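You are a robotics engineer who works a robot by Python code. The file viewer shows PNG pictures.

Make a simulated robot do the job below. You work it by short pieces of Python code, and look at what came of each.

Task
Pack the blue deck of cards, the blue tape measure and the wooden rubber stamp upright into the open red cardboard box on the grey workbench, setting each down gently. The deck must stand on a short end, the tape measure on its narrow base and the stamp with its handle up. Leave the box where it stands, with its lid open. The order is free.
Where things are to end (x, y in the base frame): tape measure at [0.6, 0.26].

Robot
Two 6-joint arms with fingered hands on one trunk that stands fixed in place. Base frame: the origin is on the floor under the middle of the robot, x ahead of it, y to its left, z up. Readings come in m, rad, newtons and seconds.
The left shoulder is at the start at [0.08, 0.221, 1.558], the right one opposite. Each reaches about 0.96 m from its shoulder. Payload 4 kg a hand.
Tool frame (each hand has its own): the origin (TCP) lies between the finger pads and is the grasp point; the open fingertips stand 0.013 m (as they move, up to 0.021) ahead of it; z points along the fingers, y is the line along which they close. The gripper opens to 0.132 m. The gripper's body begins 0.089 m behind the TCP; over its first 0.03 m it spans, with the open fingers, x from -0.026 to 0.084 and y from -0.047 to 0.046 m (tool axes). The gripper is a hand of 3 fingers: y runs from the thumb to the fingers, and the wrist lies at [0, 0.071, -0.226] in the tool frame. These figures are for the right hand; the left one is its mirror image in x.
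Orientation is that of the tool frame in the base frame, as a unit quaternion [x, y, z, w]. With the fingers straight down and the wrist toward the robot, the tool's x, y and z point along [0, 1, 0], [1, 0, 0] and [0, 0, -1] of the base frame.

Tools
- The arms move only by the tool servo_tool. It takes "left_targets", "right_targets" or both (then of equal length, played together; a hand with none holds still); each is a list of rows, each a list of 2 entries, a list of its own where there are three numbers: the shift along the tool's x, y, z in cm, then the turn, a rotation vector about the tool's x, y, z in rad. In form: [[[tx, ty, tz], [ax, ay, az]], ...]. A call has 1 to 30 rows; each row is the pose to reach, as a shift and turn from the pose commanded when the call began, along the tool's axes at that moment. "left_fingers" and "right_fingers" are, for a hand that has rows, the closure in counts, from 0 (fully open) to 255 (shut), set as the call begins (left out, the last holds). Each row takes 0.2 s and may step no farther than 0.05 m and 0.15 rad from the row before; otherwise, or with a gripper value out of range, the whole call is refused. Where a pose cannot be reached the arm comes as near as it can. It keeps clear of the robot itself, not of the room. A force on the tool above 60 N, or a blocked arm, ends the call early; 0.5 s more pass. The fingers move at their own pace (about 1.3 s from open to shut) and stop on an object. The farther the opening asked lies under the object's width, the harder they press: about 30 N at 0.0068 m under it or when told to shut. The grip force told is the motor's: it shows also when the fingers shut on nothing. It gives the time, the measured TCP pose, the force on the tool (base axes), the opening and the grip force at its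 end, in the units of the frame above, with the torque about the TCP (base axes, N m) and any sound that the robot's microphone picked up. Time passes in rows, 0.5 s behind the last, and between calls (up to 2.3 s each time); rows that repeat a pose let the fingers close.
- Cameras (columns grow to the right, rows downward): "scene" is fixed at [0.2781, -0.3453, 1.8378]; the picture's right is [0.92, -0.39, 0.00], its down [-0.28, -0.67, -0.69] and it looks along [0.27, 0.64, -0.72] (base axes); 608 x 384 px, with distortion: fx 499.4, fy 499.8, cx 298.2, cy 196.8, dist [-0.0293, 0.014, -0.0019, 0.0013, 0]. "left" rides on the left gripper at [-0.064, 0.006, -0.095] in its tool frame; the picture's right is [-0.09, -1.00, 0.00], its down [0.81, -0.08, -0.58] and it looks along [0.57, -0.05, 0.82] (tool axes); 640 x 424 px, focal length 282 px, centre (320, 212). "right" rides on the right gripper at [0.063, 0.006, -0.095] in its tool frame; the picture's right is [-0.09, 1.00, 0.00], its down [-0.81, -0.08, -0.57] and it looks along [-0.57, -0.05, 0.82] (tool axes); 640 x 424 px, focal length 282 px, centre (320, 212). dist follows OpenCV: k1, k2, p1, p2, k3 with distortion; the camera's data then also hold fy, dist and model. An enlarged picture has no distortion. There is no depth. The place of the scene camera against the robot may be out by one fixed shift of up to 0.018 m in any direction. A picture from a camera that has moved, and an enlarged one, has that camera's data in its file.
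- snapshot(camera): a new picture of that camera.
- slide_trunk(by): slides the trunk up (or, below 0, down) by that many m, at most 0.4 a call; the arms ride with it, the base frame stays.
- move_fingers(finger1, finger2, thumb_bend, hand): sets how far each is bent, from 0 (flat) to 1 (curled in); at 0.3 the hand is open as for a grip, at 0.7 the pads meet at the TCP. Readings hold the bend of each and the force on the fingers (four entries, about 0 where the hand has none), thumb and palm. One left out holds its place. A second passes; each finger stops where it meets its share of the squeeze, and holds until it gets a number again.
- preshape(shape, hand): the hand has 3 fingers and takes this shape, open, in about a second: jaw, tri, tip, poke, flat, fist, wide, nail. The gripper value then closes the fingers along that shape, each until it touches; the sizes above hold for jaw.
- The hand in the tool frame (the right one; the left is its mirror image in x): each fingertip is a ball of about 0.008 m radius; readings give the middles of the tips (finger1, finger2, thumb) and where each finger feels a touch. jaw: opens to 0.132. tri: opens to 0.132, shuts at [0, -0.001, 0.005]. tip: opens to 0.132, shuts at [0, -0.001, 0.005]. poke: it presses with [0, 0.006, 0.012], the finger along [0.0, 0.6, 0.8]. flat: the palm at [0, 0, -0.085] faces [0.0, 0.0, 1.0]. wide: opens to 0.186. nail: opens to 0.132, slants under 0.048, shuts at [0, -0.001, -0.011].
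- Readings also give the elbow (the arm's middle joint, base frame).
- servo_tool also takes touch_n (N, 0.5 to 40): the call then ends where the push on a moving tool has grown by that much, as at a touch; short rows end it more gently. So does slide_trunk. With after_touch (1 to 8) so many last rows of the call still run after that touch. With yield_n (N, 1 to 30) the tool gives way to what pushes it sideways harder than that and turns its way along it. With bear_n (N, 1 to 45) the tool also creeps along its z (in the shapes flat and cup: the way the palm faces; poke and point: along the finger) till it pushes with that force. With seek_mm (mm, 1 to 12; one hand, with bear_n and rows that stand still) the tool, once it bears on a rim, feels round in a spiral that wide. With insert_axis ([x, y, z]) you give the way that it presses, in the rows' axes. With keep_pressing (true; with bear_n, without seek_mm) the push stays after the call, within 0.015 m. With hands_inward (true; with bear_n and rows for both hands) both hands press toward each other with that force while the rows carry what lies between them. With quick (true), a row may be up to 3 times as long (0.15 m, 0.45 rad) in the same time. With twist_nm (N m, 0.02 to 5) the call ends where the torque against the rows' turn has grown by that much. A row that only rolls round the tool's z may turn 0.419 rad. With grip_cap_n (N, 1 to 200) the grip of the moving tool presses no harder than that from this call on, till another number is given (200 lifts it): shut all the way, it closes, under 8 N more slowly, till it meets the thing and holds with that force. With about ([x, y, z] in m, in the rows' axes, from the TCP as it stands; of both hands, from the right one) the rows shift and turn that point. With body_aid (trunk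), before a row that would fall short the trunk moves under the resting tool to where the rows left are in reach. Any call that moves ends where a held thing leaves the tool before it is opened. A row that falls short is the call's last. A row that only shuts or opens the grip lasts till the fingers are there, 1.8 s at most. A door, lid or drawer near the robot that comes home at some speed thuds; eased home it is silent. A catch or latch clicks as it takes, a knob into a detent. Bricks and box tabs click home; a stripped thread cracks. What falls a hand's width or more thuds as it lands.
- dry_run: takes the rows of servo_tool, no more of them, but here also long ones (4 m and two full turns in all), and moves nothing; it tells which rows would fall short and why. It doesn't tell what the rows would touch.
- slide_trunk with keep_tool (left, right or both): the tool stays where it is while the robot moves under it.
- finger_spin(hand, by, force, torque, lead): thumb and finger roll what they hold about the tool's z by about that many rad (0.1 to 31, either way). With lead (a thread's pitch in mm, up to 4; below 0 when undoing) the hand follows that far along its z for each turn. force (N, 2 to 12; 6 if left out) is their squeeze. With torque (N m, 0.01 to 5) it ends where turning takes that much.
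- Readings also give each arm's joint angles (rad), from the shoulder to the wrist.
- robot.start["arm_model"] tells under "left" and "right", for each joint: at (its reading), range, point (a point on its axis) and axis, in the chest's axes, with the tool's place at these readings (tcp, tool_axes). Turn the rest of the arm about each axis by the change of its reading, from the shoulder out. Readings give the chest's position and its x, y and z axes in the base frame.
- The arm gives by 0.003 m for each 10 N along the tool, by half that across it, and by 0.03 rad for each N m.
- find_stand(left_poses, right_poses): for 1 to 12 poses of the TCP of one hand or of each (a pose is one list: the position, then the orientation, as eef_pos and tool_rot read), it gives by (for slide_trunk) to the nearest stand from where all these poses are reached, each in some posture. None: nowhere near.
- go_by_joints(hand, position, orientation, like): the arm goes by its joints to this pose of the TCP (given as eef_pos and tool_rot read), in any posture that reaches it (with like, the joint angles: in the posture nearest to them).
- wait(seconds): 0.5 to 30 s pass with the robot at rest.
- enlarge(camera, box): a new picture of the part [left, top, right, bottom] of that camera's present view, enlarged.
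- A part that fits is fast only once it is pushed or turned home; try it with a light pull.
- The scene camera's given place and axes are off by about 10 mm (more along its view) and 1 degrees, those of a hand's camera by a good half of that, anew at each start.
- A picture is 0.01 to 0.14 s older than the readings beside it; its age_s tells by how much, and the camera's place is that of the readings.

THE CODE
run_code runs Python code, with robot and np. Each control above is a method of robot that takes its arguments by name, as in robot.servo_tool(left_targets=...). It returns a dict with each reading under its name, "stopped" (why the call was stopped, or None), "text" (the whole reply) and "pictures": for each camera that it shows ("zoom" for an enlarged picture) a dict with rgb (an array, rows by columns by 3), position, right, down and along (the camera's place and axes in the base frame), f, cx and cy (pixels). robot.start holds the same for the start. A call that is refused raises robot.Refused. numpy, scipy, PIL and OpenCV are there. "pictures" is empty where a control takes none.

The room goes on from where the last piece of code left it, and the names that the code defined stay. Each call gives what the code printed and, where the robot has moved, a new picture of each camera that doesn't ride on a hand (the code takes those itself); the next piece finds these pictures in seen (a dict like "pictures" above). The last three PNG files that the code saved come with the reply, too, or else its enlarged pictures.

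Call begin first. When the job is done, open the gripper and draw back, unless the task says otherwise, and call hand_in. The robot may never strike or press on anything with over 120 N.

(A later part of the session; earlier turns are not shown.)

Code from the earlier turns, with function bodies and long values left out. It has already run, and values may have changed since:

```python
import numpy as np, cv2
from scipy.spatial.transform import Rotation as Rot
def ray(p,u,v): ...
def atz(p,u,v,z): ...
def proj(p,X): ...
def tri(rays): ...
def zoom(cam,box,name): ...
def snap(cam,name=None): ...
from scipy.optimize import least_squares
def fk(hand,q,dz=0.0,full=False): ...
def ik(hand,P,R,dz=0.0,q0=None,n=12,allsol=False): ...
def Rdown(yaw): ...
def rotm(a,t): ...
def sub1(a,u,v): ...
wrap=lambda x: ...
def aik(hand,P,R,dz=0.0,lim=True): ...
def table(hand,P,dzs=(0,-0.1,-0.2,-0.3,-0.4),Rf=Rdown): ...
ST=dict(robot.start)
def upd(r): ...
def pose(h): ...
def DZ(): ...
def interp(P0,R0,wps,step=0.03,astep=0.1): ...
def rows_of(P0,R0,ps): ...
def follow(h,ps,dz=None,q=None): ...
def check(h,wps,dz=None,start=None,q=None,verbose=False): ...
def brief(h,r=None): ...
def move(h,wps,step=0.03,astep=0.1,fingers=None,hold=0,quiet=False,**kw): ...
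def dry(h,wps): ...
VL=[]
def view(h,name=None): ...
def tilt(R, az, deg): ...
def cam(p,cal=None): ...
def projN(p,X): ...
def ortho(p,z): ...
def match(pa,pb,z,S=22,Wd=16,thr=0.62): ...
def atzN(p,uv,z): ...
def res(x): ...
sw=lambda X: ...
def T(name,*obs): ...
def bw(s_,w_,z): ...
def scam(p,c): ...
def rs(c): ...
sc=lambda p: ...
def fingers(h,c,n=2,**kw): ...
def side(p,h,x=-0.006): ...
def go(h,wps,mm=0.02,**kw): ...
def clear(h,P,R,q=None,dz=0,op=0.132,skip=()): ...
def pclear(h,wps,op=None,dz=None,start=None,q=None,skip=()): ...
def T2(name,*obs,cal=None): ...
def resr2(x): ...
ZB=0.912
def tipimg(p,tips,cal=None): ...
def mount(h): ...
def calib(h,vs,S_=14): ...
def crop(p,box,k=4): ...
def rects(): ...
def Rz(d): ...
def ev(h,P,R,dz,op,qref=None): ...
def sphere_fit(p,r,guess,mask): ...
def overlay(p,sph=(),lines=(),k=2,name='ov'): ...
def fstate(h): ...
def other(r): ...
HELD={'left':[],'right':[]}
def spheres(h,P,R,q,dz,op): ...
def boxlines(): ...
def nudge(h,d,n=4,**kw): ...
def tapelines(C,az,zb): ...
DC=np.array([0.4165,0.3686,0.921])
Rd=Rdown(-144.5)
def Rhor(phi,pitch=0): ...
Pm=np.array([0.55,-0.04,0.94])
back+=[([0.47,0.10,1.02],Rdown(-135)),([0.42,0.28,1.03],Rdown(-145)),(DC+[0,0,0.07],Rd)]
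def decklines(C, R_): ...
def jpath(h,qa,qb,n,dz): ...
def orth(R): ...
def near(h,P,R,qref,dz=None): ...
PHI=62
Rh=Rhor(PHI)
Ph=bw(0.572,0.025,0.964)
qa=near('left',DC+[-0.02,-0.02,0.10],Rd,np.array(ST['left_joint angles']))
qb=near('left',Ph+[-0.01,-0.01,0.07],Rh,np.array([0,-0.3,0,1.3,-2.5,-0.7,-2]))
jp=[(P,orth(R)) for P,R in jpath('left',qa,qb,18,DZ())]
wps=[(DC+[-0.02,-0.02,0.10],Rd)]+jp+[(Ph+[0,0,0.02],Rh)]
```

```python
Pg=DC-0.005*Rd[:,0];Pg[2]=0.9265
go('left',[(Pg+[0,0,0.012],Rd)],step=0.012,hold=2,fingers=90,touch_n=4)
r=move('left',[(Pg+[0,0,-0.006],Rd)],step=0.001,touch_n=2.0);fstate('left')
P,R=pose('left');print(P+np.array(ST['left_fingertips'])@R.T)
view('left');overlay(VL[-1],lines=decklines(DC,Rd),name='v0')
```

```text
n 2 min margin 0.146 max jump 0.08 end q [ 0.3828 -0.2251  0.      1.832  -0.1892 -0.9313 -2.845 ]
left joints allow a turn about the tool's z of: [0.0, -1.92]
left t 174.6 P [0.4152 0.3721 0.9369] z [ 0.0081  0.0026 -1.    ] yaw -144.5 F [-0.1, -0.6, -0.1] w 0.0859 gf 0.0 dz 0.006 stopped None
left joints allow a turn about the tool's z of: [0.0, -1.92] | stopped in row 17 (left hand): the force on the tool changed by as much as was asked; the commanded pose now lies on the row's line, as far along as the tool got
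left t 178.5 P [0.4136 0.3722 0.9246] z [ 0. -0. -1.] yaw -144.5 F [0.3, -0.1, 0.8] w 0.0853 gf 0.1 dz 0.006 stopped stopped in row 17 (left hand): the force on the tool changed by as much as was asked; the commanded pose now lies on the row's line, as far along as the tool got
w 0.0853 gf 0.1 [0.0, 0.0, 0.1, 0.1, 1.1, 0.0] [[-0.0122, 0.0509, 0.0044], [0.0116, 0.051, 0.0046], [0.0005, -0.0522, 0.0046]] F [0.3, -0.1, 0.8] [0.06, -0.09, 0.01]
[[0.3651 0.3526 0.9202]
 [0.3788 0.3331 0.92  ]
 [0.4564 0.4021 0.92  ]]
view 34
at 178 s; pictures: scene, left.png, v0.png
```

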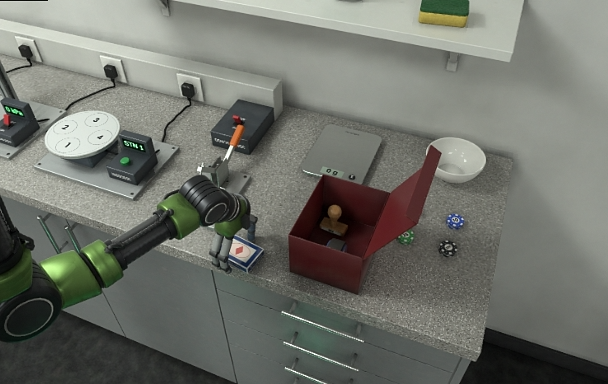

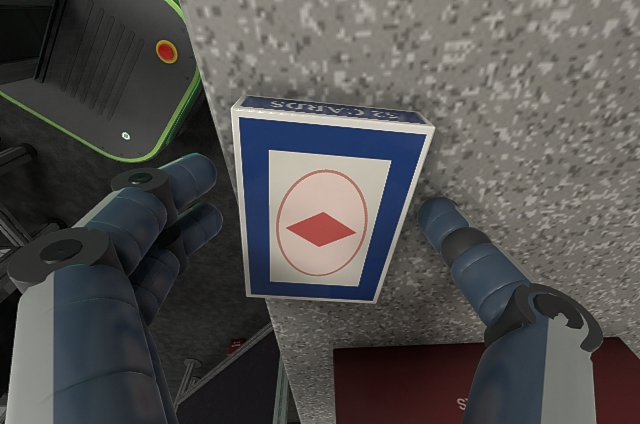

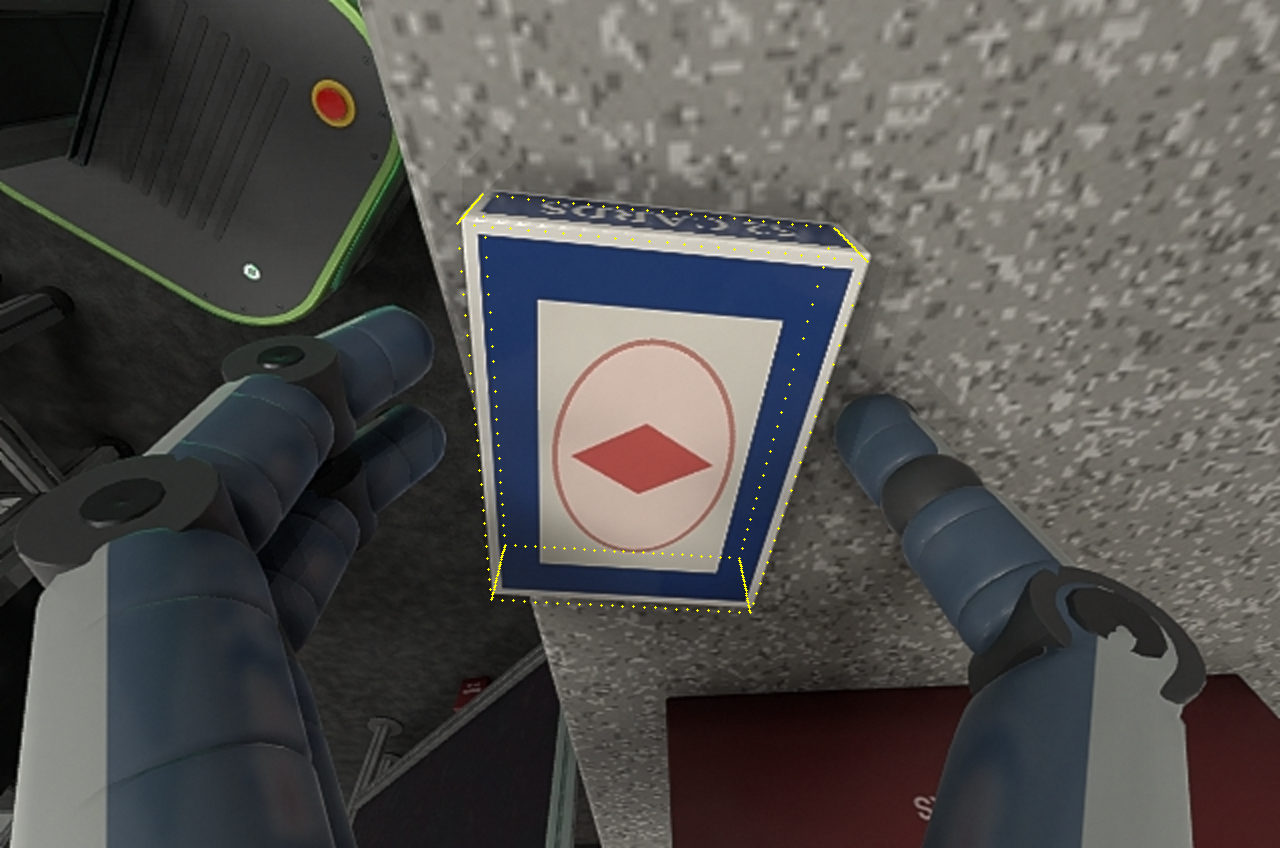

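```python
nudge('left',[0,0,0.0009],n=3)
r=fingers('left',112,3);fstate('left')
r=fingers('left',255,8,grip_cap_n=6);fstate('left')
r=fingers('left',255,4,grip_cap_n=16);fstate('left');other(r)
view('left','v0');Pgr,Rgr=pose('left');print(Pgr)
go('left',[(Pgr+[0.004,0.004,0.02],Rgr)],step=0.004,hold=3);fstate('left');view('left','v1');
```

```text
[0.4137 0.372  0.9247] None
w 0.0851 gf 0.1 [0.1, 0.0, 0.0, 0.0, 0.0, 0.0] [[-0.0122, 0.0509, 0.0044], [0.0116, 0.051, 0.0046], [0.0005, -0.0522, 0.0046]] F [0.0, -0.6, 0.8] [0.0, 0.01, 0.01]
w 0.0737 gf 0.0 [0.0, 0.1, 0.0, 0.0, 0.0, 0.0] [[-0.0124, 0.0458, 0.005], [0.0115, 0.0453, 0.005], [-0.0003, -0.046, 0.0039]] F [0.2, -0.1, 0.2] [0.0, 0.01, 0.0]
w 0.0617 gf 5.4 [2.6, 3.1, 0.0, 0.0, 5.9, 0.0] [[-0.012, 0.039, 0.0042], [0.0125, 0.0392, 0.0042], [0.0009, -0.0397, 0.0046]] F [0.2, 0.0, 0.3] [-0.02, 0.0, -0.01]
w 0.0607 gf 15.9 [8.2, 8.3, 0.1, 0.0, 16.3, 0.0] [[-0.012, 0.039, 0.0042], [0.0125, 0.0392, 0.0042], [0.0003, -0.0381, 0.0036]] F [0.4, -0.3, 0.0] [-0.01, 0.01, 0.02]
["left joints allow a turn about the tool's z of: [0.0, -1.92]"]
view 35
[0.4139 0.3719 0.9247]
n 1 min margin 0.144 max jump 0.06 end q [ 0.3882 -0.2098  0.      1.8374 -0.1805 -0.9548 -2.8575]
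left joints allow a turn about the tool's z of: [0.0, -1.745]
left t 185.3 P [0.4164 0.3746 0.9443] z [-0.0009 -0.0018 -1.    ] yaw -144.5 F [-0.5, 0.3, -0.2] w 0.0607 gf 15.9 dz 0.006 stopped None
w 0.0607 gf 15.9 [8.3, 8.2, 0.0, 0.1, 16.3, 0.1] [[-0.012, 0.039, 0.0042], [0.0125, 0.0392, 0.0042], [0.0003, -0.0381, 0.0036]] F [-0.5, 0.3, -0.2] [0.02, 0.0, 0.02]
view 36
at 185 s; pictures: scene, v0.png, v1.png
```

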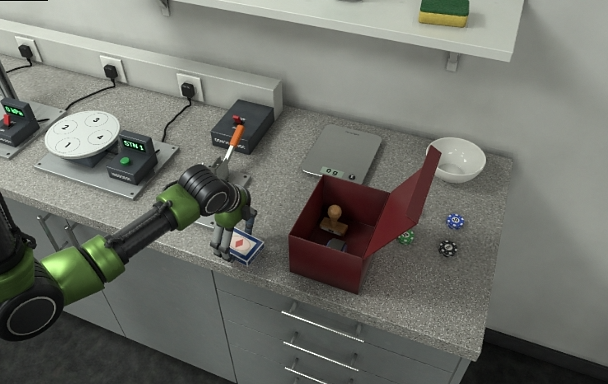

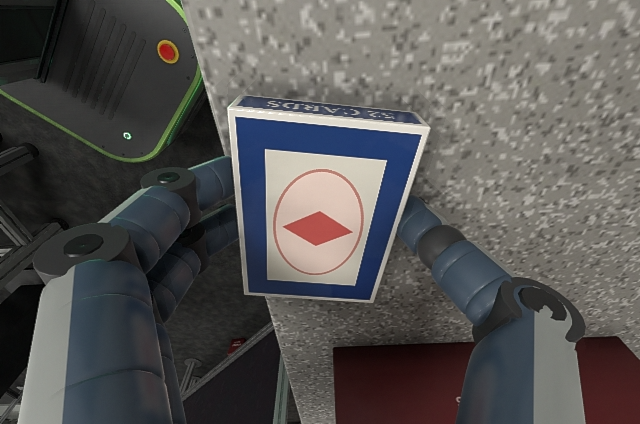

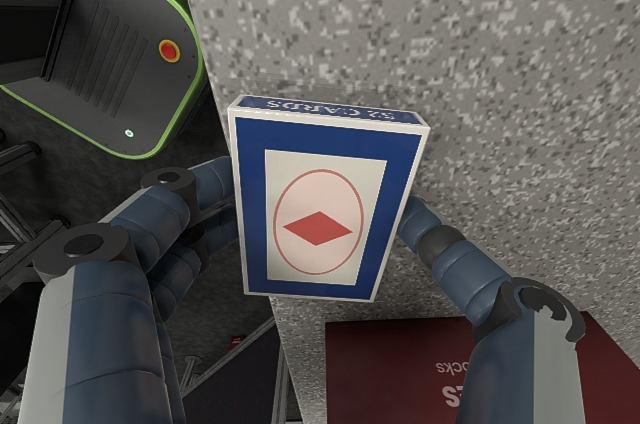

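```python
def pnp(p,uv,obj,R0,C0):
    c=cam(p)
    def f(x): 
        Rr=Rot.from_rotvec(x[3:6]).as_matrix()@R0
        return (projN(c,C0+x[:3]+np.array(obj)@Rr.T)-np.array(uv)).ravel()
    s=least_squares(f,np.zeros(6),x_scale=0.01);return C0+s.x[:3],Rot.from_rotvec(s.x[3:6]).as_matrix()@R0,s.fun
hl,hw=0.0455,0.0325
obj=[(-hl,hw,-0.009),(-hl,-hw,-0.009),(hl,-hw,-0.009),(hl,hw,-0.009)]
p=VL[-1];C_,R_,e=pnp(p,[(228.5,108.5),(430.5,126.5),(373,302),(244,294)],obj,p['R'],p['P'])
print(p['R'].T@(C_-p['P']),np.degrees(Rot.from_matrix(p['R'].T@R_).as_rotvec()),e)
HELD['left']=[(np.array([a,b,0.005]),0.011) for a in(-0.03,0.005,0.04) for b in(-0.025,0.025)]
wps=[(DC+[-0.02,-0.02,0.10],Rd)]+jp+[(Ph+[0,0,0.02],Rh)]
go('left',wps,step=0.02,astep=0.08,hold=2);fstate('left');view('left','v0');print(ST['left_joint angles'])
zoom('scene',[150,170,320,290],'zh');
```

```text
[ 0.0043 -0.0013  0.0041] [ 0.1477 -0.2174  0.2221] [-0.2429 -0.8254 -0.2002  0.7186 -0.0835 -0.3138  0.7747  0.5267]
n 39 min margin 0.155 max jump 0.12 end q [-0.0003 -0.3576  0.      1.3633 -2.495  -0.6715 -2.1047]
left joints allow a turn about the tool's z of: [0.175, -1.92]
left joints allow a turn about the tool's z of: [0.349, -1.92]
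left t 195.0 P [0.4206 0.3868 0.9861] z [0.4742 0.8804 0.008 ] yaw 151.7 F [0.1, 0.7, -0.2] w 0.0607 gf 15.7 dz 0.006 stopped None
w 0.0607 gf 15.7 [8.1, 8.2, 0.0, 0.1, 16.3, 0.0] [[-0.012, 0.039, 0.0042], [0.0125, 0.0392, 0.0042], [0.0003, -0.0381, 0.0036]] F [0.1, 0.7, -0.2] [-0.02, -0.05, 0.02]
view 37
[0.005, -0.367, 0.0, 1.375, -2.513, -0.67, -2.093]
at 195 s; pictures: scene, v0.png, zh.png
```

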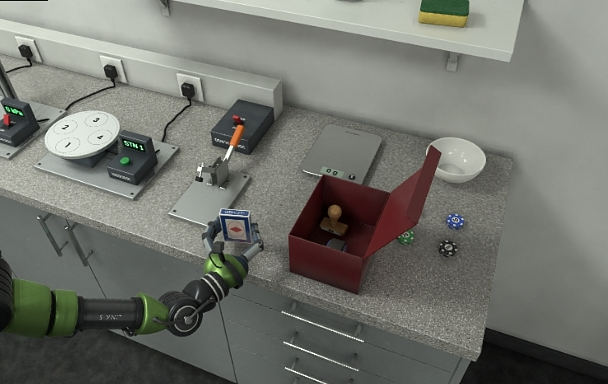

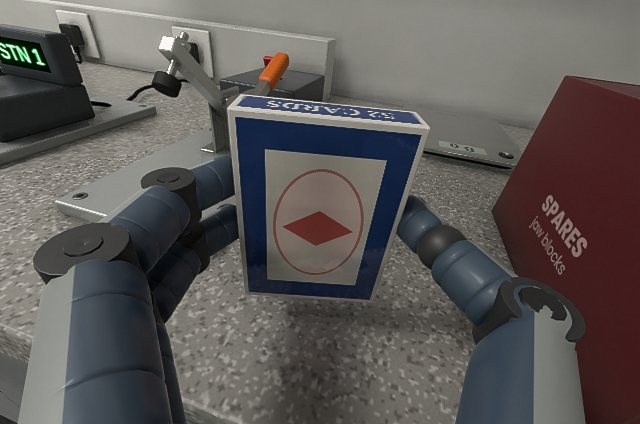

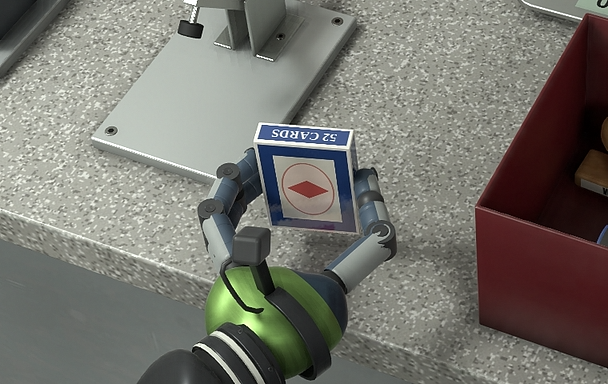

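```python
def corners_refine(p,uv0):
    # fit the inner pale panel of the deck (high contrast against the blue) by lines
    g=p['rgb'].astype(np.float32)[...,0];out=[];uv0=np.array(uv0,float);lines=[]
    for i in range(4):
        a,b=uv0[i],uv0[(i+1)%4];d=(b-a)/np.linalg.norm(b-a);n=np.array([-d[1],d[0]]);pts=[]
        for t in np.linspace(0.1,0.9,25):
            c=a+(b-a)*t;ks=np.arange(-3.5,3.51,0.25);xy=(c+np.outer(ks,n)).astype(np.float32)
            v=cv2.remap(g,xy[:,0][None],xy[:,1][None],cv2.INTER_LINEAR)[0];gr=np.abs(np.gradient(v))**2
            pts.append(c+n*(gr@ks)/gr.sum())
        vx,vy,x0,y0=cv2.fitLine(np.array(pts,np.float32),cv2.DIST_HUBER,0,0.01,0.01).ravel();lines.append(np.cross([x0,y0,1],[x0+vx,y0+vy,1]))
    for i in range(4):
        x=np.cross(lines[i-1],lines[i]);out.append(x[:2]/x[2])
    return np.array(out)
u0=corners_refine(VL[35],[(264,149),(387,160),(356,286),(266,281)])
u1=corners_refine(VL[37],[(264,149),(386,160),(355,285),(266,280)]);print(u0,u1)
c35=cam(VL[35]);W=np.array([atz(c35,*u,0.9295) for u in u0]);Cw=W.mean(0)
ex=(W[2]+W[3]-W[0]-W[1]);ex/=np.linalg.norm(ex);Rw=np.c_[ex,np.cross([0,0,-1],ex),[0,0,-1]];PAN=(W-Cw)@Rw+[0,0,-0.009];print(PAN)
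C_,R_,e=pnp(VL[37],u1,PAN,VL[37]['R'],VL[37]['P']);p=VL[37];print(C_,R_,e,p['R'].T@(C_-p['P']),np.degrees(Rot.from_matrix(p['R'].T@R_).as_rotvec()))
```

```text
[[264.5682 148.5209]
 [386.8222 159.8818]
 [354.4451 285.3102]
 [266.8108 279.257 ]] [[264.4767 148.6602]
 [386.6649 159.9922]
 [354.3525 284.9255]
 [266.823  278.9495]]
[[-0.0331  0.0212 -0.009 ]
 [-0.033  -0.0212 -0.009 ]
 [ 0.0333 -0.0211 -0.009 ]
 [ 0.0328  0.0211 -0.009 ]]
[0.4229 0.3904 0.9825] [[ 0.0042 -0.88    0.475 ]
 [ 0.0113  0.475   0.8799]
 [-0.9999  0.0017  0.012 ]] [-0.0038  0.0128  0.0103 -0.0182 -0.0279  0.014   0.0187 -0.0068] [ 0.0036 -0.0003  0.0042] [ 0.0552 -0.2261  0.2771]
at 195 s; pictures: none, as the robot has not moved
```

```python
Rin=p['R'].T@R_;Rh2=Rh@Rin.T
Ph[2]=ZB+0.0455+0.004
go('left',[(Ph+[0,0,0.008],Rh2)],step=0.005,hold=2,touch_n=4)
r=move('left',[(Ph+[0,0,-0.006],Rh2)],step=0.001,touch_n=2.0);fstate('left')
r=upd(robot.wait(seconds=0.6));fstate('left');print(pose('left'),Ph)
p=view('left','v0');u=corners_refine(p,u1);C_,R_,e=pnp(p,u,PAN,p['R'],p['P']);print(C_,R_)
```

```text
n 1 min margin 0.338 max jump 0.08 end q [-0.0012 -0.3306  0.      1.2923 -2.524  -0.708  -2.0595]
left joints allow a turn about the tool's z of: [0.349, -1.745]
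left t 196.5 P [0.4221 0.3878 0.9688] z [ 0.4714  0.8819 -0.0058] yaw 151.9 F [0.5, 0.0, -1.0] w 0.0607 gf 15.9 dz 0.006 stopped None
left joints allow a turn about the tool's z of: [0.349, -1.745] | stopped in row 13 (left hand): the force on the tool changed by as much as was asked; the commanded pose now lies on the row's line, as far along as the tool got
left t 199.5 P [0.4235 0.3876 0.9617] z [ 0.4652  0.8852 -0.0056] yaw 152.3 F [0.1, 0.2, -1.1] w 0.0608 gf 16.0 dz 0.006 stopped stopped in row 13 (left hand): the force on the tool changed by as much as was asked; the commanded pose now lies on the row's line, as far along as the tool got
w 0.0608 gf 16.0 [7.9, 7.9, 0.1, 0.0, 15.5, 0.1] [[-0.0118, 0.0378, 0.0052], [0.0125, 0.0386, 0.0045], [0.0002, -0.0393, 0.0041]] F [0.1, 0.2, -1.1] [-0.03, -0.02, 0.02]
w 0.0608 gf 15.9 [7.7, 7.8, 0.0, 0.1, 15.5, 0.1] [[-0.0118, 0.0378, 0.0052], [0.0125, 0.0386, 0.0045], [0.0002, -0.0393, 0.0041]] F [0.7, -0.8, -0.9] [0.03, 0.0, 0.01]
(array([0.4234, 0.3875, 0.9618]), array([[-0.001 , -0.8858,  0.4642],
       [-0.0039,  0.4642,  0.8857],
       [-1.    , -0.001 , -0.0039]])) [0.4221 0.3868 0.9615]
view 38
[0.4275 0.3903 0.9573] [[ 0.0058 -0.8892  0.4574]
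 [ 0.0141  0.4575  0.8891]
 [-0.9999  0.0013  0.0152]]
at 200 s; pictures: scene, v0.png
```

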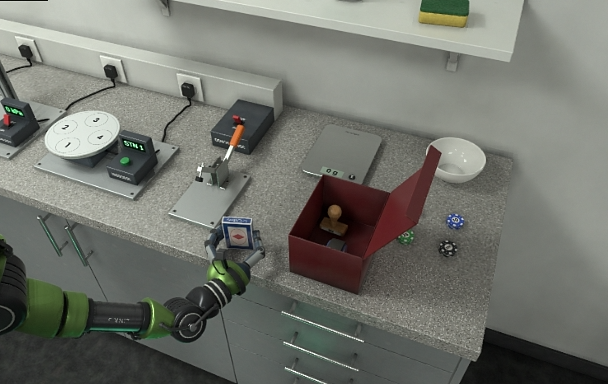

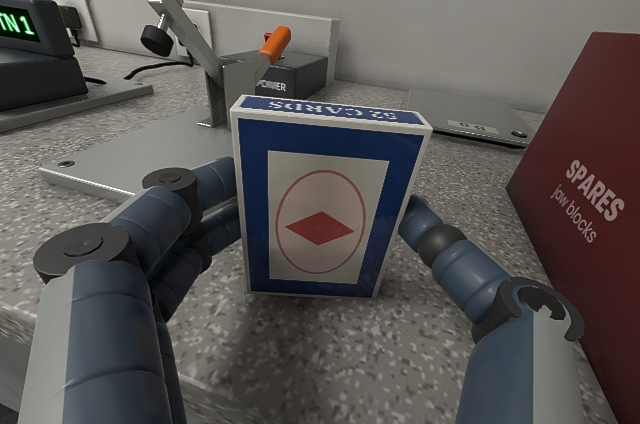

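```python
nudge('left',[0,0,-0.001])
r=fingers('left',255,4,grip_cap_n=3);fstate('left')
p=view('left','v0');u=corners_refine(p,u);u=corners_refine(p,u);C_,R_,e=pnp(p,u,PAN,p['R'],p['P']);print(C_,R_,e)
```

```text
[0.4235 0.3863 0.96  ] None
w 0.0608 gf 16.7 [8.0, 8.0, 0.1, 0.0, 15.3, 0.1] [[-0.0118, 0.0378, 0.0052], [0.0125, 0.0386, 0.0045], [0.0002, -0.0393, 0.0041]] F [-1.1, 0.6, 3.6] [0.07, 0.01, -0.01]
w 0.062 gf 3.4 [2.2, 2.3, 0.0, 0.0, 4.4, 0.0] [[-0.0117, 0.0392, 0.0052], [0.0119, 0.0388, 0.0043], [0.0002, -0.0394, 0.004]] F [0.2, 0.2, 2.4] [0.05, 0.02, 0.03]
view 39
[0.4271 0.3905 0.9558] [[ 0.0016 -0.8889  0.4581]
 [ 0.0094  0.4581  0.8888]
 [-1.      0.0029  0.0091]] [-0.0362  0.0358  0.0607 -0.0753 -0.188   0.0636  0.1518 -0.01  ]
at 202 s; pictures: scene, v0.png
```

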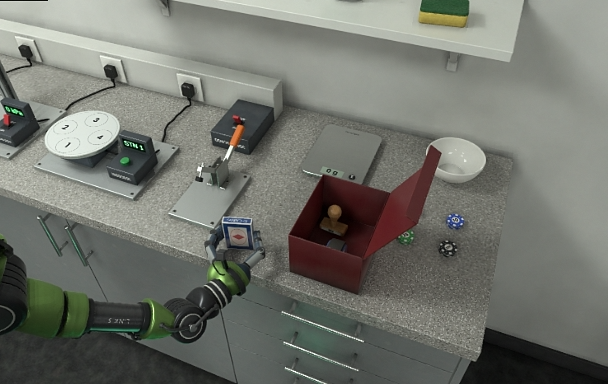

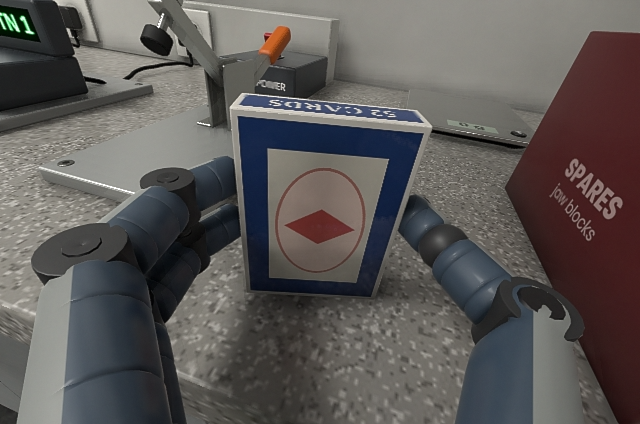

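```python
r=fingers('left',115,4);fstate('left')
r=fingers('left',75,4);fstate('left');other(r);HELD['left']=[]
p=view('left','v0');u=corners_refine(p,u);u=corners_refine(p,u);C_,R_,e=pnp(p,u,PAN,p['R'],p['P']);print(C_,R_,e)
DCs,DRs=C_,R_
P,R=pose('left')
go('left',[(P-0.06*R[:,2]+[0,0,0.005],R)],step=0.01,hold=2);view('left');overlay(VL[-1],lines=decklines(DCs,DRs),name='v1')
```

```text
w 0.0719 gf 0.1 [0.0, 0.0, 0.0, 0.1, 0.1, 0.1] [[-0.0117, 0.0436, 0.0049], [0.012, 0.0441, 0.0065], [-0.0002, -0.0453, 0.0038]] F [0.0, -0.1, 0.3] [-0.01, 0.01, 0.0]
w 0.0925 gf 0.0 [0.0, 0.0, 0.1, 0.0, 0.1, 0.0] [[-0.0115, 0.0542, 0.0047], [0.0116, 0.0541, 0.0067], [-0.0006, -0.0548, 0.0044]] F [-0.3, -0.2, 1.0] [-0.02, -0.01, 0.0]
["left joints allow a turn about the tool's z of: [0.349, -1.571]"]
view 40
[0.4274 0.3914 0.9555] [[-0.0063 -0.8912  0.4537]
 [ 0.0001  0.4537  0.8912]
 [-1.      0.0057 -0.0028]] [-0.0631 -0.0755  0.0472  0.0269 -0.2026 -0.0057  0.2218  0.0747]
n 3 min margin 0.467 max jump 0.13 end q [-0.3535 -0.3605  0.      1.298  -2.1422 -0.9333 -2.3112]
left joints allow a turn about the tool's z of: [0.349, -1.396]
left t 207.2 P [0.3926 0.3339 0.9631] z [ 0.4652  0.8852 -0.0046] yaw 152.3 F [0.7, -0.4, 0.1] w 0.0925 gf 0.1 dz 0.005 stopped None
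view 41
at 207 s; pictures: scene, v0.png, left.png, v1.png
```

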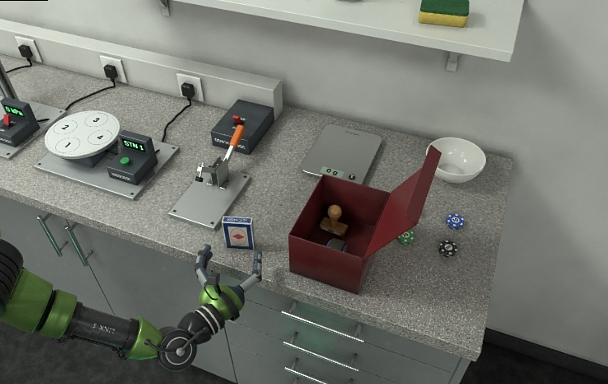

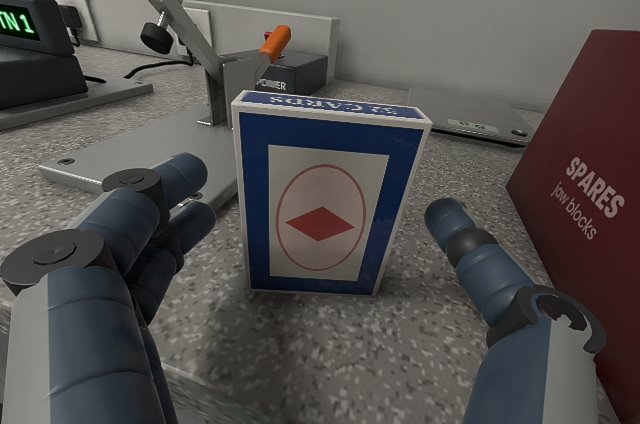

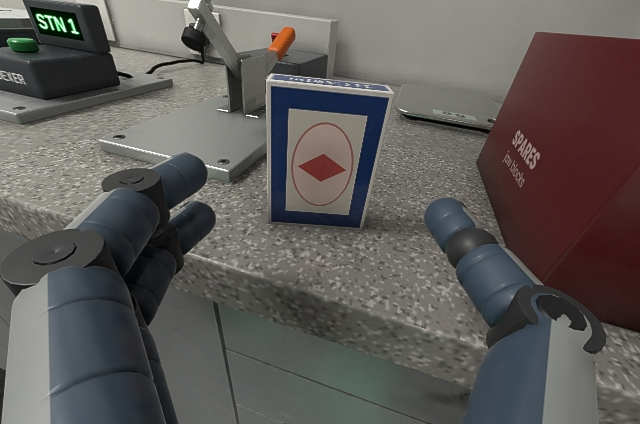

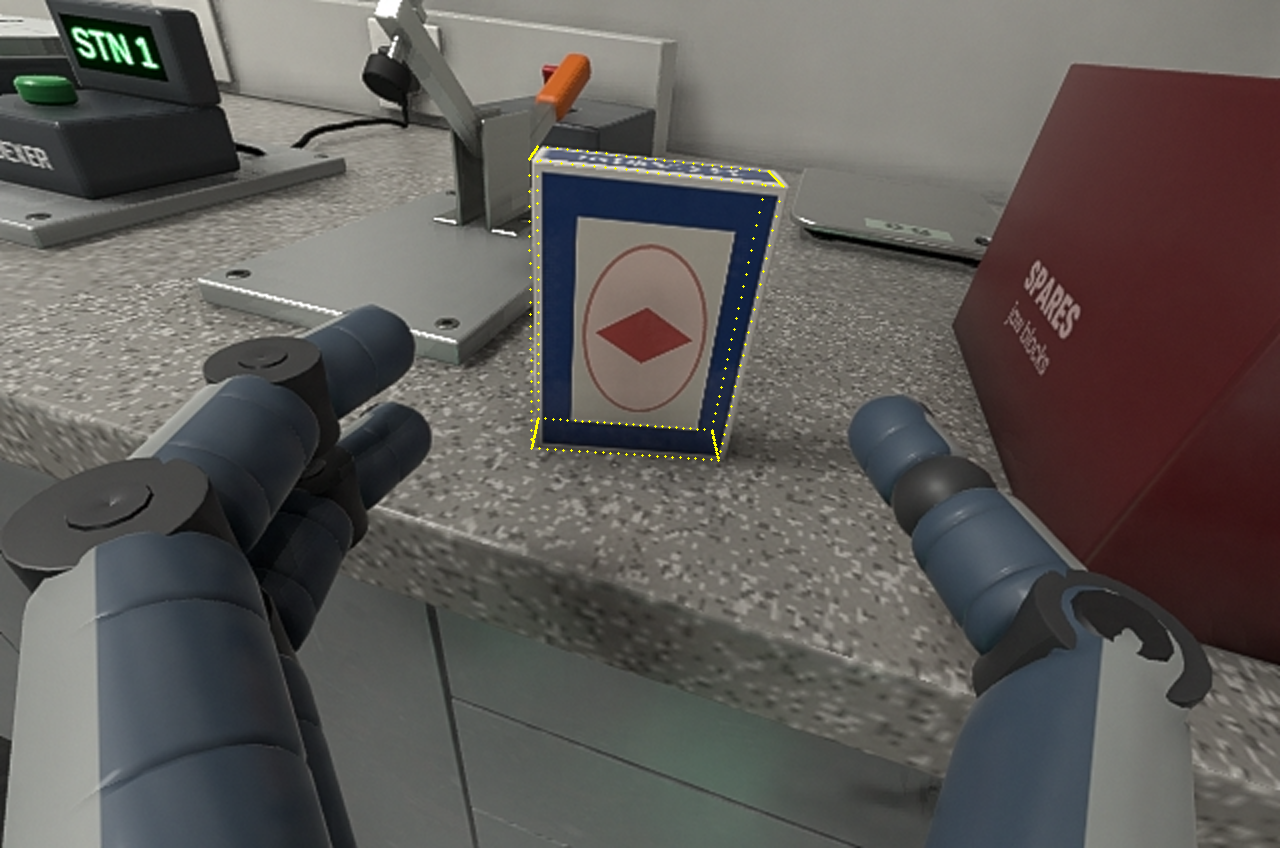

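```python
DCs=np.array([0.4274,0.3908,ZB+0.0455]);AZN=63.0
_rects=rects;EXTRA=[]
def rects(): return _rects()+EXTRA
wv=np.array([np.cos(np.radians(AZN-90)),np.sin(np.radians(AZN-90)),0])
EXTRA=[('deck',sw(DCs-0.033*wv-[0,0,0.0455]),sw(0.066*wv),np.array([0,0,0.091]))]
P,R=pose('left');Rt=Rdown(AZN-180)
P1=P+[0.01,0.015,0.11];P2=np.array([0.42,0.375,1.10])
qa=near('left',P1,R,np.array(ST['left_joint angles']));qb=near('left',P2,Rt,np.array([0.3,-0.2,0,2,-0.4,-1.3,-2.6]));print(qa,qb)
jp=[(P_,orth(R_)) for P_,R_ in jpath('left',qa,qb,16,DZ())]
for P_,R_ in jp[::3]: print(sw(P_),R_[:,2])
wps=[(P+[0,0,0.07],R),(P1,R)]+jp+[(np.r_[DCs[:2],1.045],Rt)]
pclear('left',wps);dry('left',wps)
```

```text
[-0.2463 -0.52    0.      1.7674 -1.9752 -0.7014 -2.6248] [ 0.2887 -0.0862  0.      2.1848 -0.4849 -1.5741 -2.4648]
[0.5434 0.0239 1.0779] [ 0.3679  0.9273 -0.0692]
[ 0.5654 -0.013   1.0801] [ 0.1028  0.9448 -0.3112]
[ 0.5713 -0.0313  1.0719] [-0.0758  0.813  -0.5774]
[ 0.5693 -0.0261  1.0658] [-0.1392  0.5748 -0.8064]
[ 0.5657 -0.0016  1.0731] [-0.0995  0.2867 -0.9528]
[0.5621 0.0318 1.1   ] [ 0. -0. -1.]
n 39 min margin 0.377 max jump 0.11 end q [ 0.328  -0.1052  0.      2.0346 -0.4717 -1.4076 -2.4184]
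[(0.0524, 'deck', 'fing'), (0.056, 'bench', 'fing'), (0.056, 'bfront', 'fing'), (0.062, 'front', 'fing')]
every row is in reach
left fingertips at the last pose, as now bent (base frame): [[0.394, 0.348, 1.042], [0.416, 0.337, 1.041], [0.454, 0.439, 1.042]]
at 207 s; pictures: scene
```

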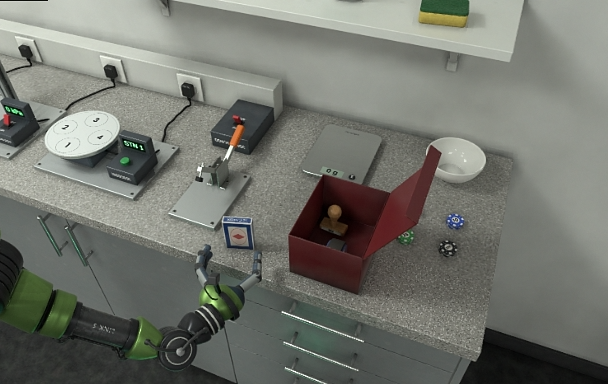

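```python
go('left',wps,step=0.02,hold=2)
r=fingers('left',165,4);fstate('left')
DRs=Rhor(AZN)
view('left');overlay(VL[-1],lines=decklines(DCs,DRs),name='v0')
zz=zoom('left',[240,70,400,240],'zl');zz.update(hand='left');overlay(zz,lines=decklines(DCs,DRs),name='zl',k=2)
```

```text
n 39 min margin 0.377 max jump 0.11 end q [ 0.328  -0.1052  0.      2.0346 -0.4717 -1.4076 -2.4184]
left joints allow a turn about the tool's z of: [0.349, -1.047]
left joints allow a turn about the tool's z of: [0.524, -0.873]
left t 216.5 P [0.4273 0.3903 1.0455] z [ 0.0005 -0.0063 -1.    ] yaw -117.1 F [-0.6, 0.1, -0.8] w 0.0925 gf 0.2 dz 0.006 stopped None
w 0.0473 gf 0.1 [0.0, 0.0, 0.0, 0.0, 0.0, 0.0] [[-0.012, 0.0308, 0.0052], [0.0123, 0.0312, 0.0048], [0.0007, -0.0332, 0.0045]] F [-0.2, -0.1, 0.3] [0.0, 0.02, 0.0]
view 42
at 218 s; pictures: scene, left.png, v0.png, zl.png
```

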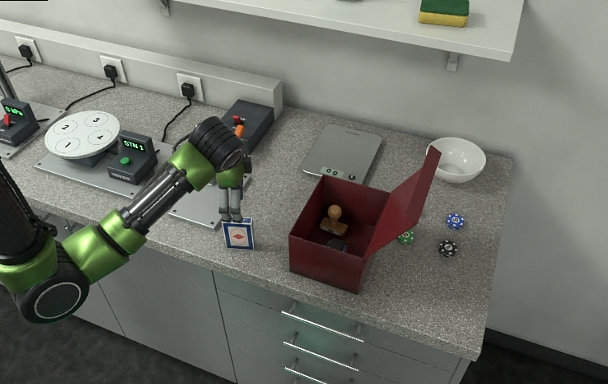

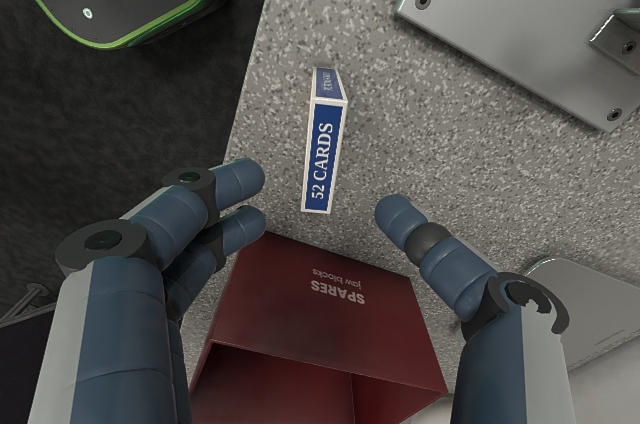

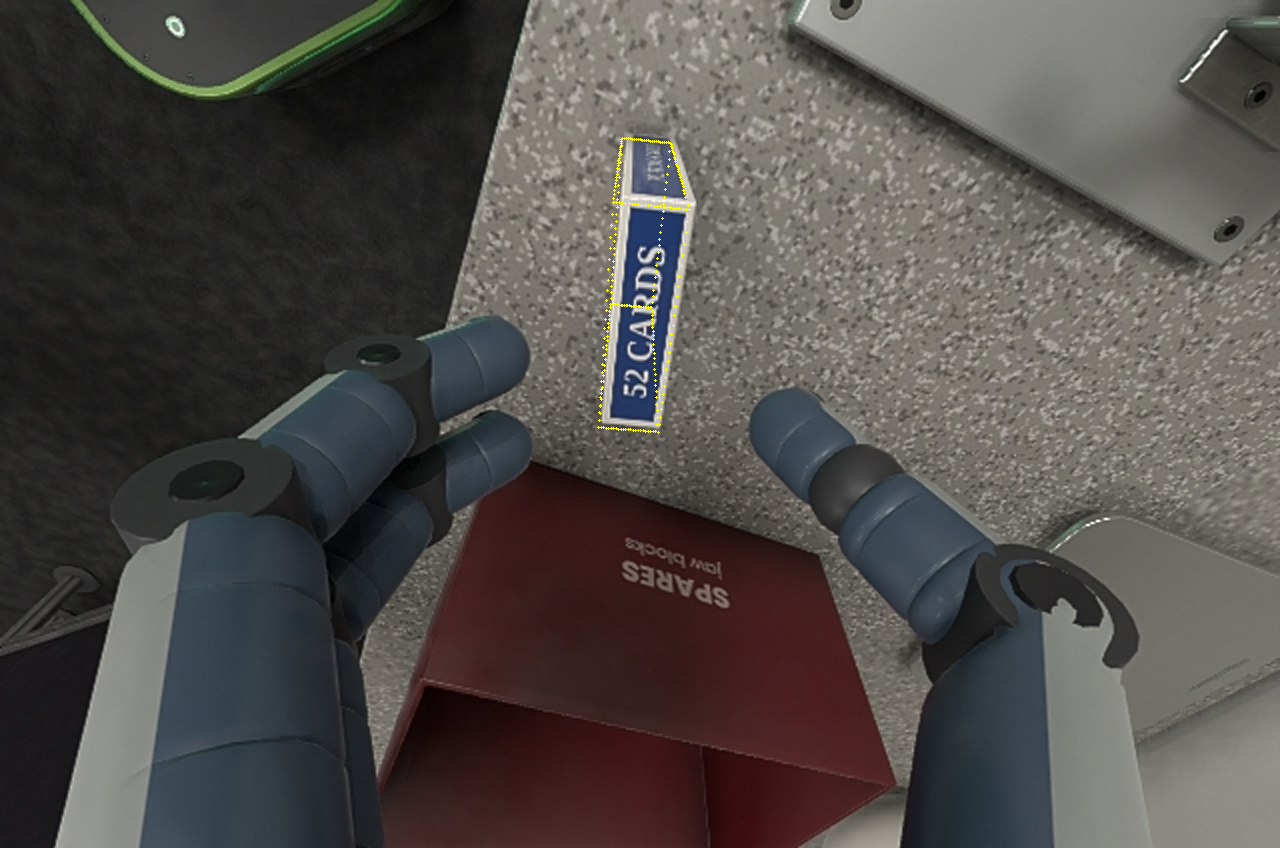

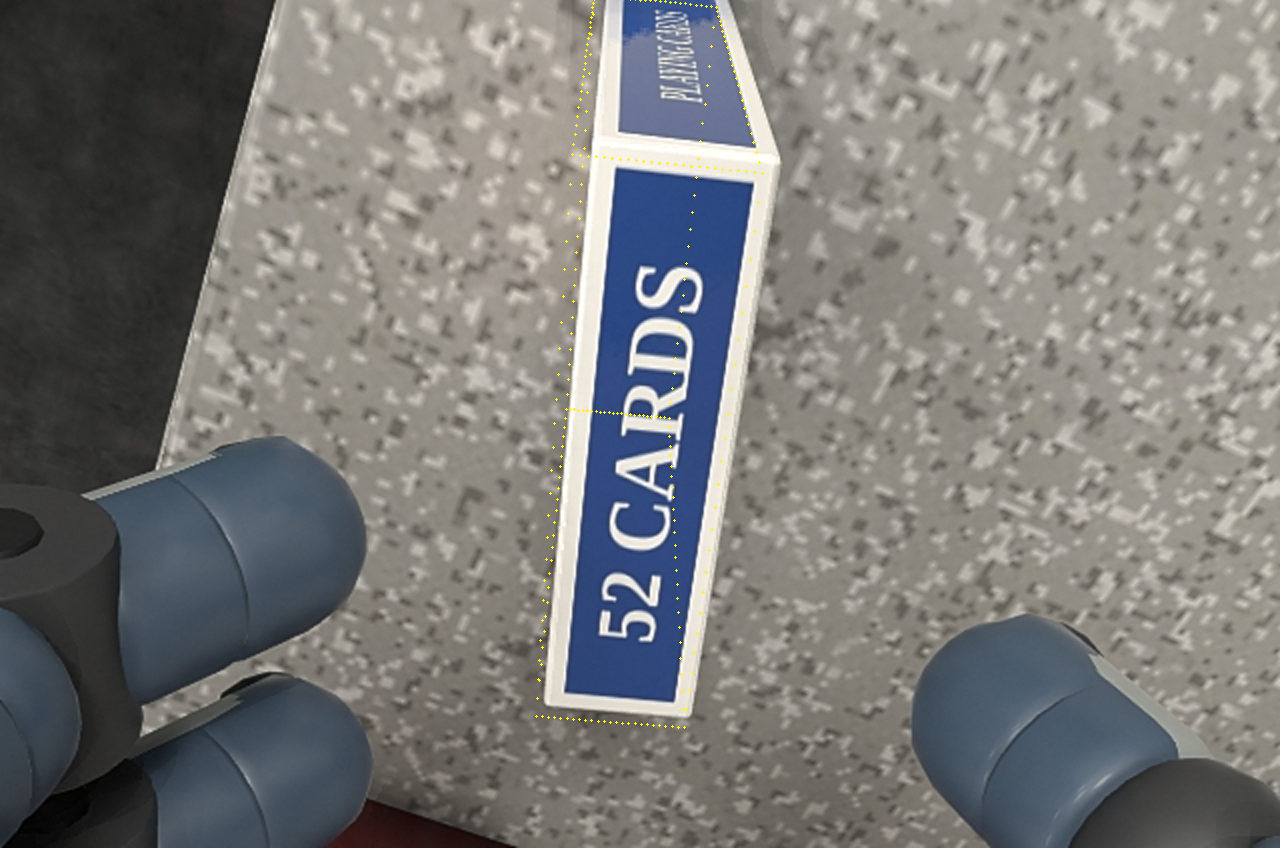

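```python
DCs=DCs-0.0012*Rt[:,1]-0.001*Rt[:,0]
Pg=np.r_[(DCs+0.0005*Rt[:,1])[:2],0.986]
go('left',[(Pg,Rt)],step=0.008,hold=3);view('left','v0')
r=fingers('left',203,4);fstate('left');view('left','v1')
```

```text
n 2 min margin 0.604 max jump 0.08 end q [ 0.3316 -0.1314  0.      1.8829 -0.4904 -1.2482 -2.337 ]
left joints allow a turn about the tool's z of: [0.524, -1.222]
left t 220.7 P [0.4264 0.392  0.9853] z [-0.001   0.0044 -1.    ] yaw -116.9 F [0.1, 0.7, 0.5] w 0.0473 gf 0.1 dz 0.006 stopped None
view 43
w 0.0261 gf 0.1 [0.0, 0.0, 0.1, 0.0, 0.0, 0.0] [[-0.0113, 0.0217, 0.0053], [0.0118, 0.022, 0.006], [-0.0003, -0.0233, 0.0044]] F [1.1, -0.5, -0.2] [0.01, -0.01, 0.0]
view 44
at 222 s; pictures: scene, v0.png, v1.png
```

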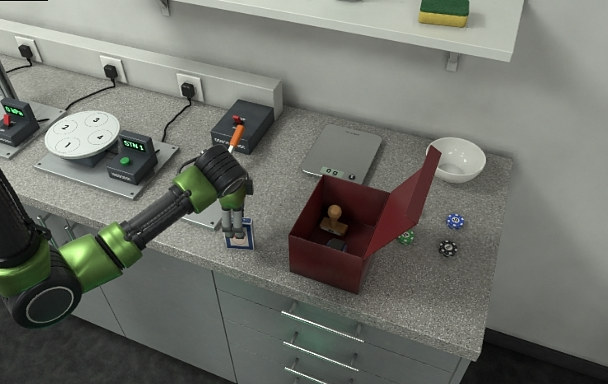

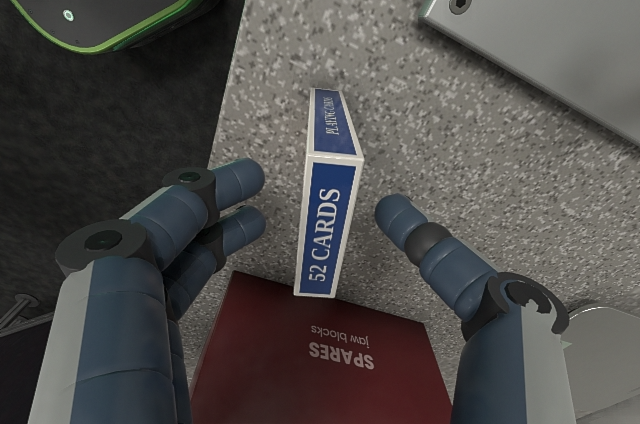

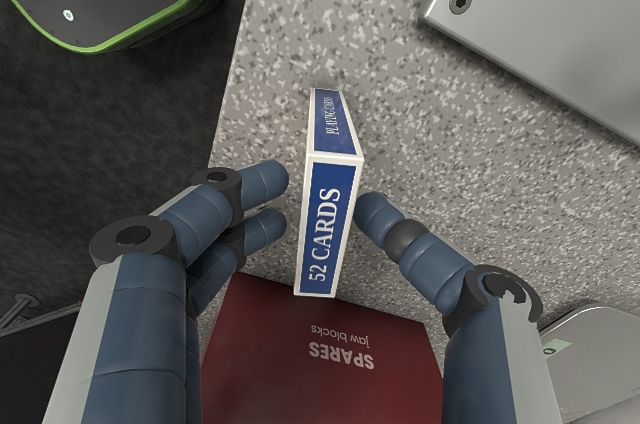

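```python
p=VL[-1];c=cam(p);W=np.array([atz(c,*u,ZB+0.091) for u in [(307.5,152.5),(364,157.5),(334.5,298),(294,295)]]);Tt=(W-p['P'])@p['R'];print(Tt,Tt.mean(0))
dy=Tt.mean(0)[1]+0.0005
if abs(dy)>0.0006: nudge('left',p['R'][:,1]*np.clip(dy,-0.002,0.002),n=3)
r=fingers('left',255,8,grip_cap_n=5);fstate('left')
r=fingers('left',255,4,grip_cap_n=16);fstate('left');other(r)
view('left','v0');Pgr,Rgr=pose('left');print(Pgr);EXTRA=[]
go('left',[(Pgr+[0,0,0.02],Rgr)],step=0.004,hold=3);fstate('left');view('left','v1');zoom('scene',[190,160,300,270],'zh');
```

```text
[[-0.0336  0.0074 -0.0174]
 [-0.0336 -0.0094 -0.0174]
 [ 0.0322 -0.0088 -0.0176]
 [ 0.0315  0.0087 -0.0176]] [-0.0009 -0.0005 -0.0175]
w 0.0129 gf 5.5 [2.6, 3.0, 0.0, 0.0, 5.8, 0.1] [[-0.0117, 0.0145, 0.0061], [0.0125, 0.0145, 0.0057], [0.0003, -0.0164, 0.004]] F [0.8, 0.0, -0.3] [-0.01, 0.02, -0.02]
w 0.0128 gf 16.0 [8.1, 8.0, 0.0, 0.0, 16.1, 0.0] [[-0.0115, 0.0132, 0.0056], [0.0125, 0.0138, 0.0049], [0.0012, -0.0152, 0.004]] F [-0.3, -0.1, -0.3] [0.04, 0.0, -0.01]
["left joints allow a turn about the tool's z of: [0.524, -1.222]"]
view 45
[0.4264 0.392  0.9852]
n 1 min margin 0.63 max jump 0.05 end q [ 0.331  -0.1279  0.      1.9352 -0.4849 -1.2971 -2.3625]
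left joints allow a turn about the tool's z of: [0.524, -1.047]
left t 227.1 P [0.4265 0.392  1.0061] z [ 0.0005  0.0019 -1.    ] yaw -116.9 F [-0.4, 0.4, -0.3] w 0.0128 gf 16.4 dz 0.006 stopped None
w 0.0128 gf 16.4 [8.2, 7.9, 0.0, 0.1, 16.1, 0.0] [[-0.0115, 0.0132, 0.0056], [0.0125, 0.0138, 0.0049], [0.0012, -0.0152, 0.004]] F [-0.4, 0.4, -0.3] [-0.03, 0.02, -0.02]
view 46
at 227 s; pictures: scene, v0.png, v1.png, zh.png
```

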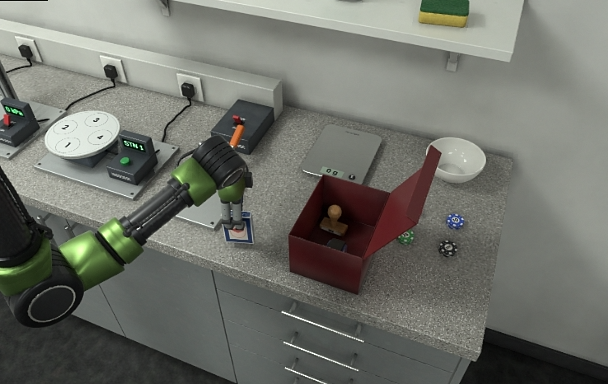

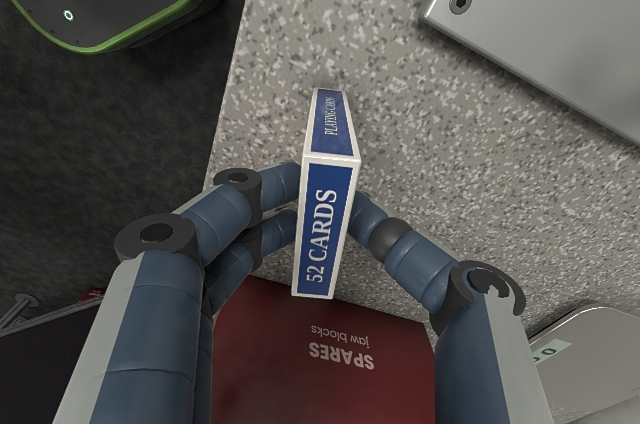

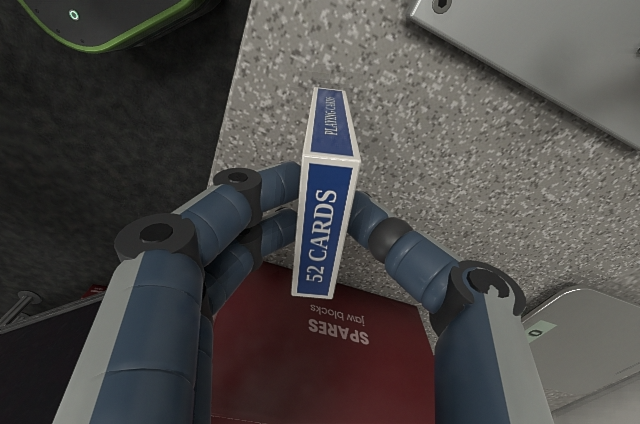

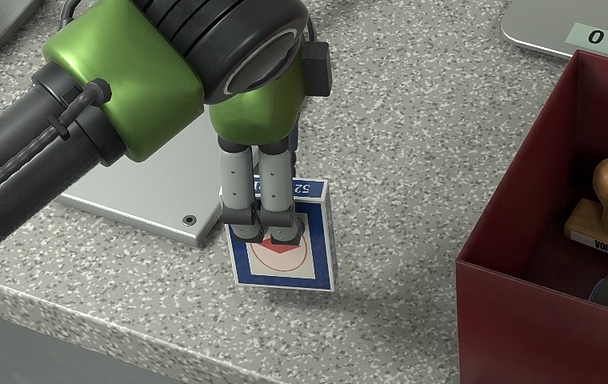

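```python
HELD['left']=[(np.array([a,0,z]),0.009) for a in(-0.025,-0.008,0.008,0.024) for z in(0.0,0.03,0.064)]
Rpl=Rdown(-135);Pd=bw(0.672,0.270,0.9885)
wps=[(Pgr+[0,0,0.155],Rgr),(bw(0.66,0.24,1.14),Rpl),(np.r_[Pd[:2],1.125],Rpl)]
if pclear('left',wps,skip=('bench','bfront'))>0.012:
    go('left',wps,step=0.02,hold=2,grip_cap_n=10);fstate('left');view('left');overlay(VL[-1],lines=boxlines(),name='v0')
    zl=zoom('left',[270,75,400,310],'zl');zl['hand']='left'
    zoom('scene',[290,130,420,280],'zh')
```

```text
n 15 min margin 0.34 max jump 0.09 end q [ 0.0251  0.4791  0.      1.5022 -0.4627 -1.4492 -2.4515]
[(0.0246, 'rightw', 'held'), (0.025, 'lid', 'held'), (0.0306, 'leftw', 'held'), (0.0667, 'front', 'held')]
n 15 min margin 0.34 max jump 0.09 end q [ 0.0251  0.4791  0.      1.5022 -0.4627 -1.4492 -2.4515]
left joints allow a turn about the tool's z of: [0.524, -1.047]
left t 231.9 P [0.6645 0.2846 1.1256] z [-0.0004 -0.0063 -1.    ] yaw -134.9 F [1.4, 0.9, -1.4] w 0.0118 gf 10.2 dz 0.006 stopped None
w 0.0118 gf 10.2 [5.5, 5.6, 0.0, 0.0, 11.0, 0.0] [[-0.0117, 0.014, 0.0071], [0.0126, 0.014, 0.0063], [-0.0002, -0.0155, 0.0033]] F [1.4, 0.9, -1.4] [-0.01, 0.03, 0.0]
view 47
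at 232 s; pictures: scene, v0.png, zl.png, zh.png
```

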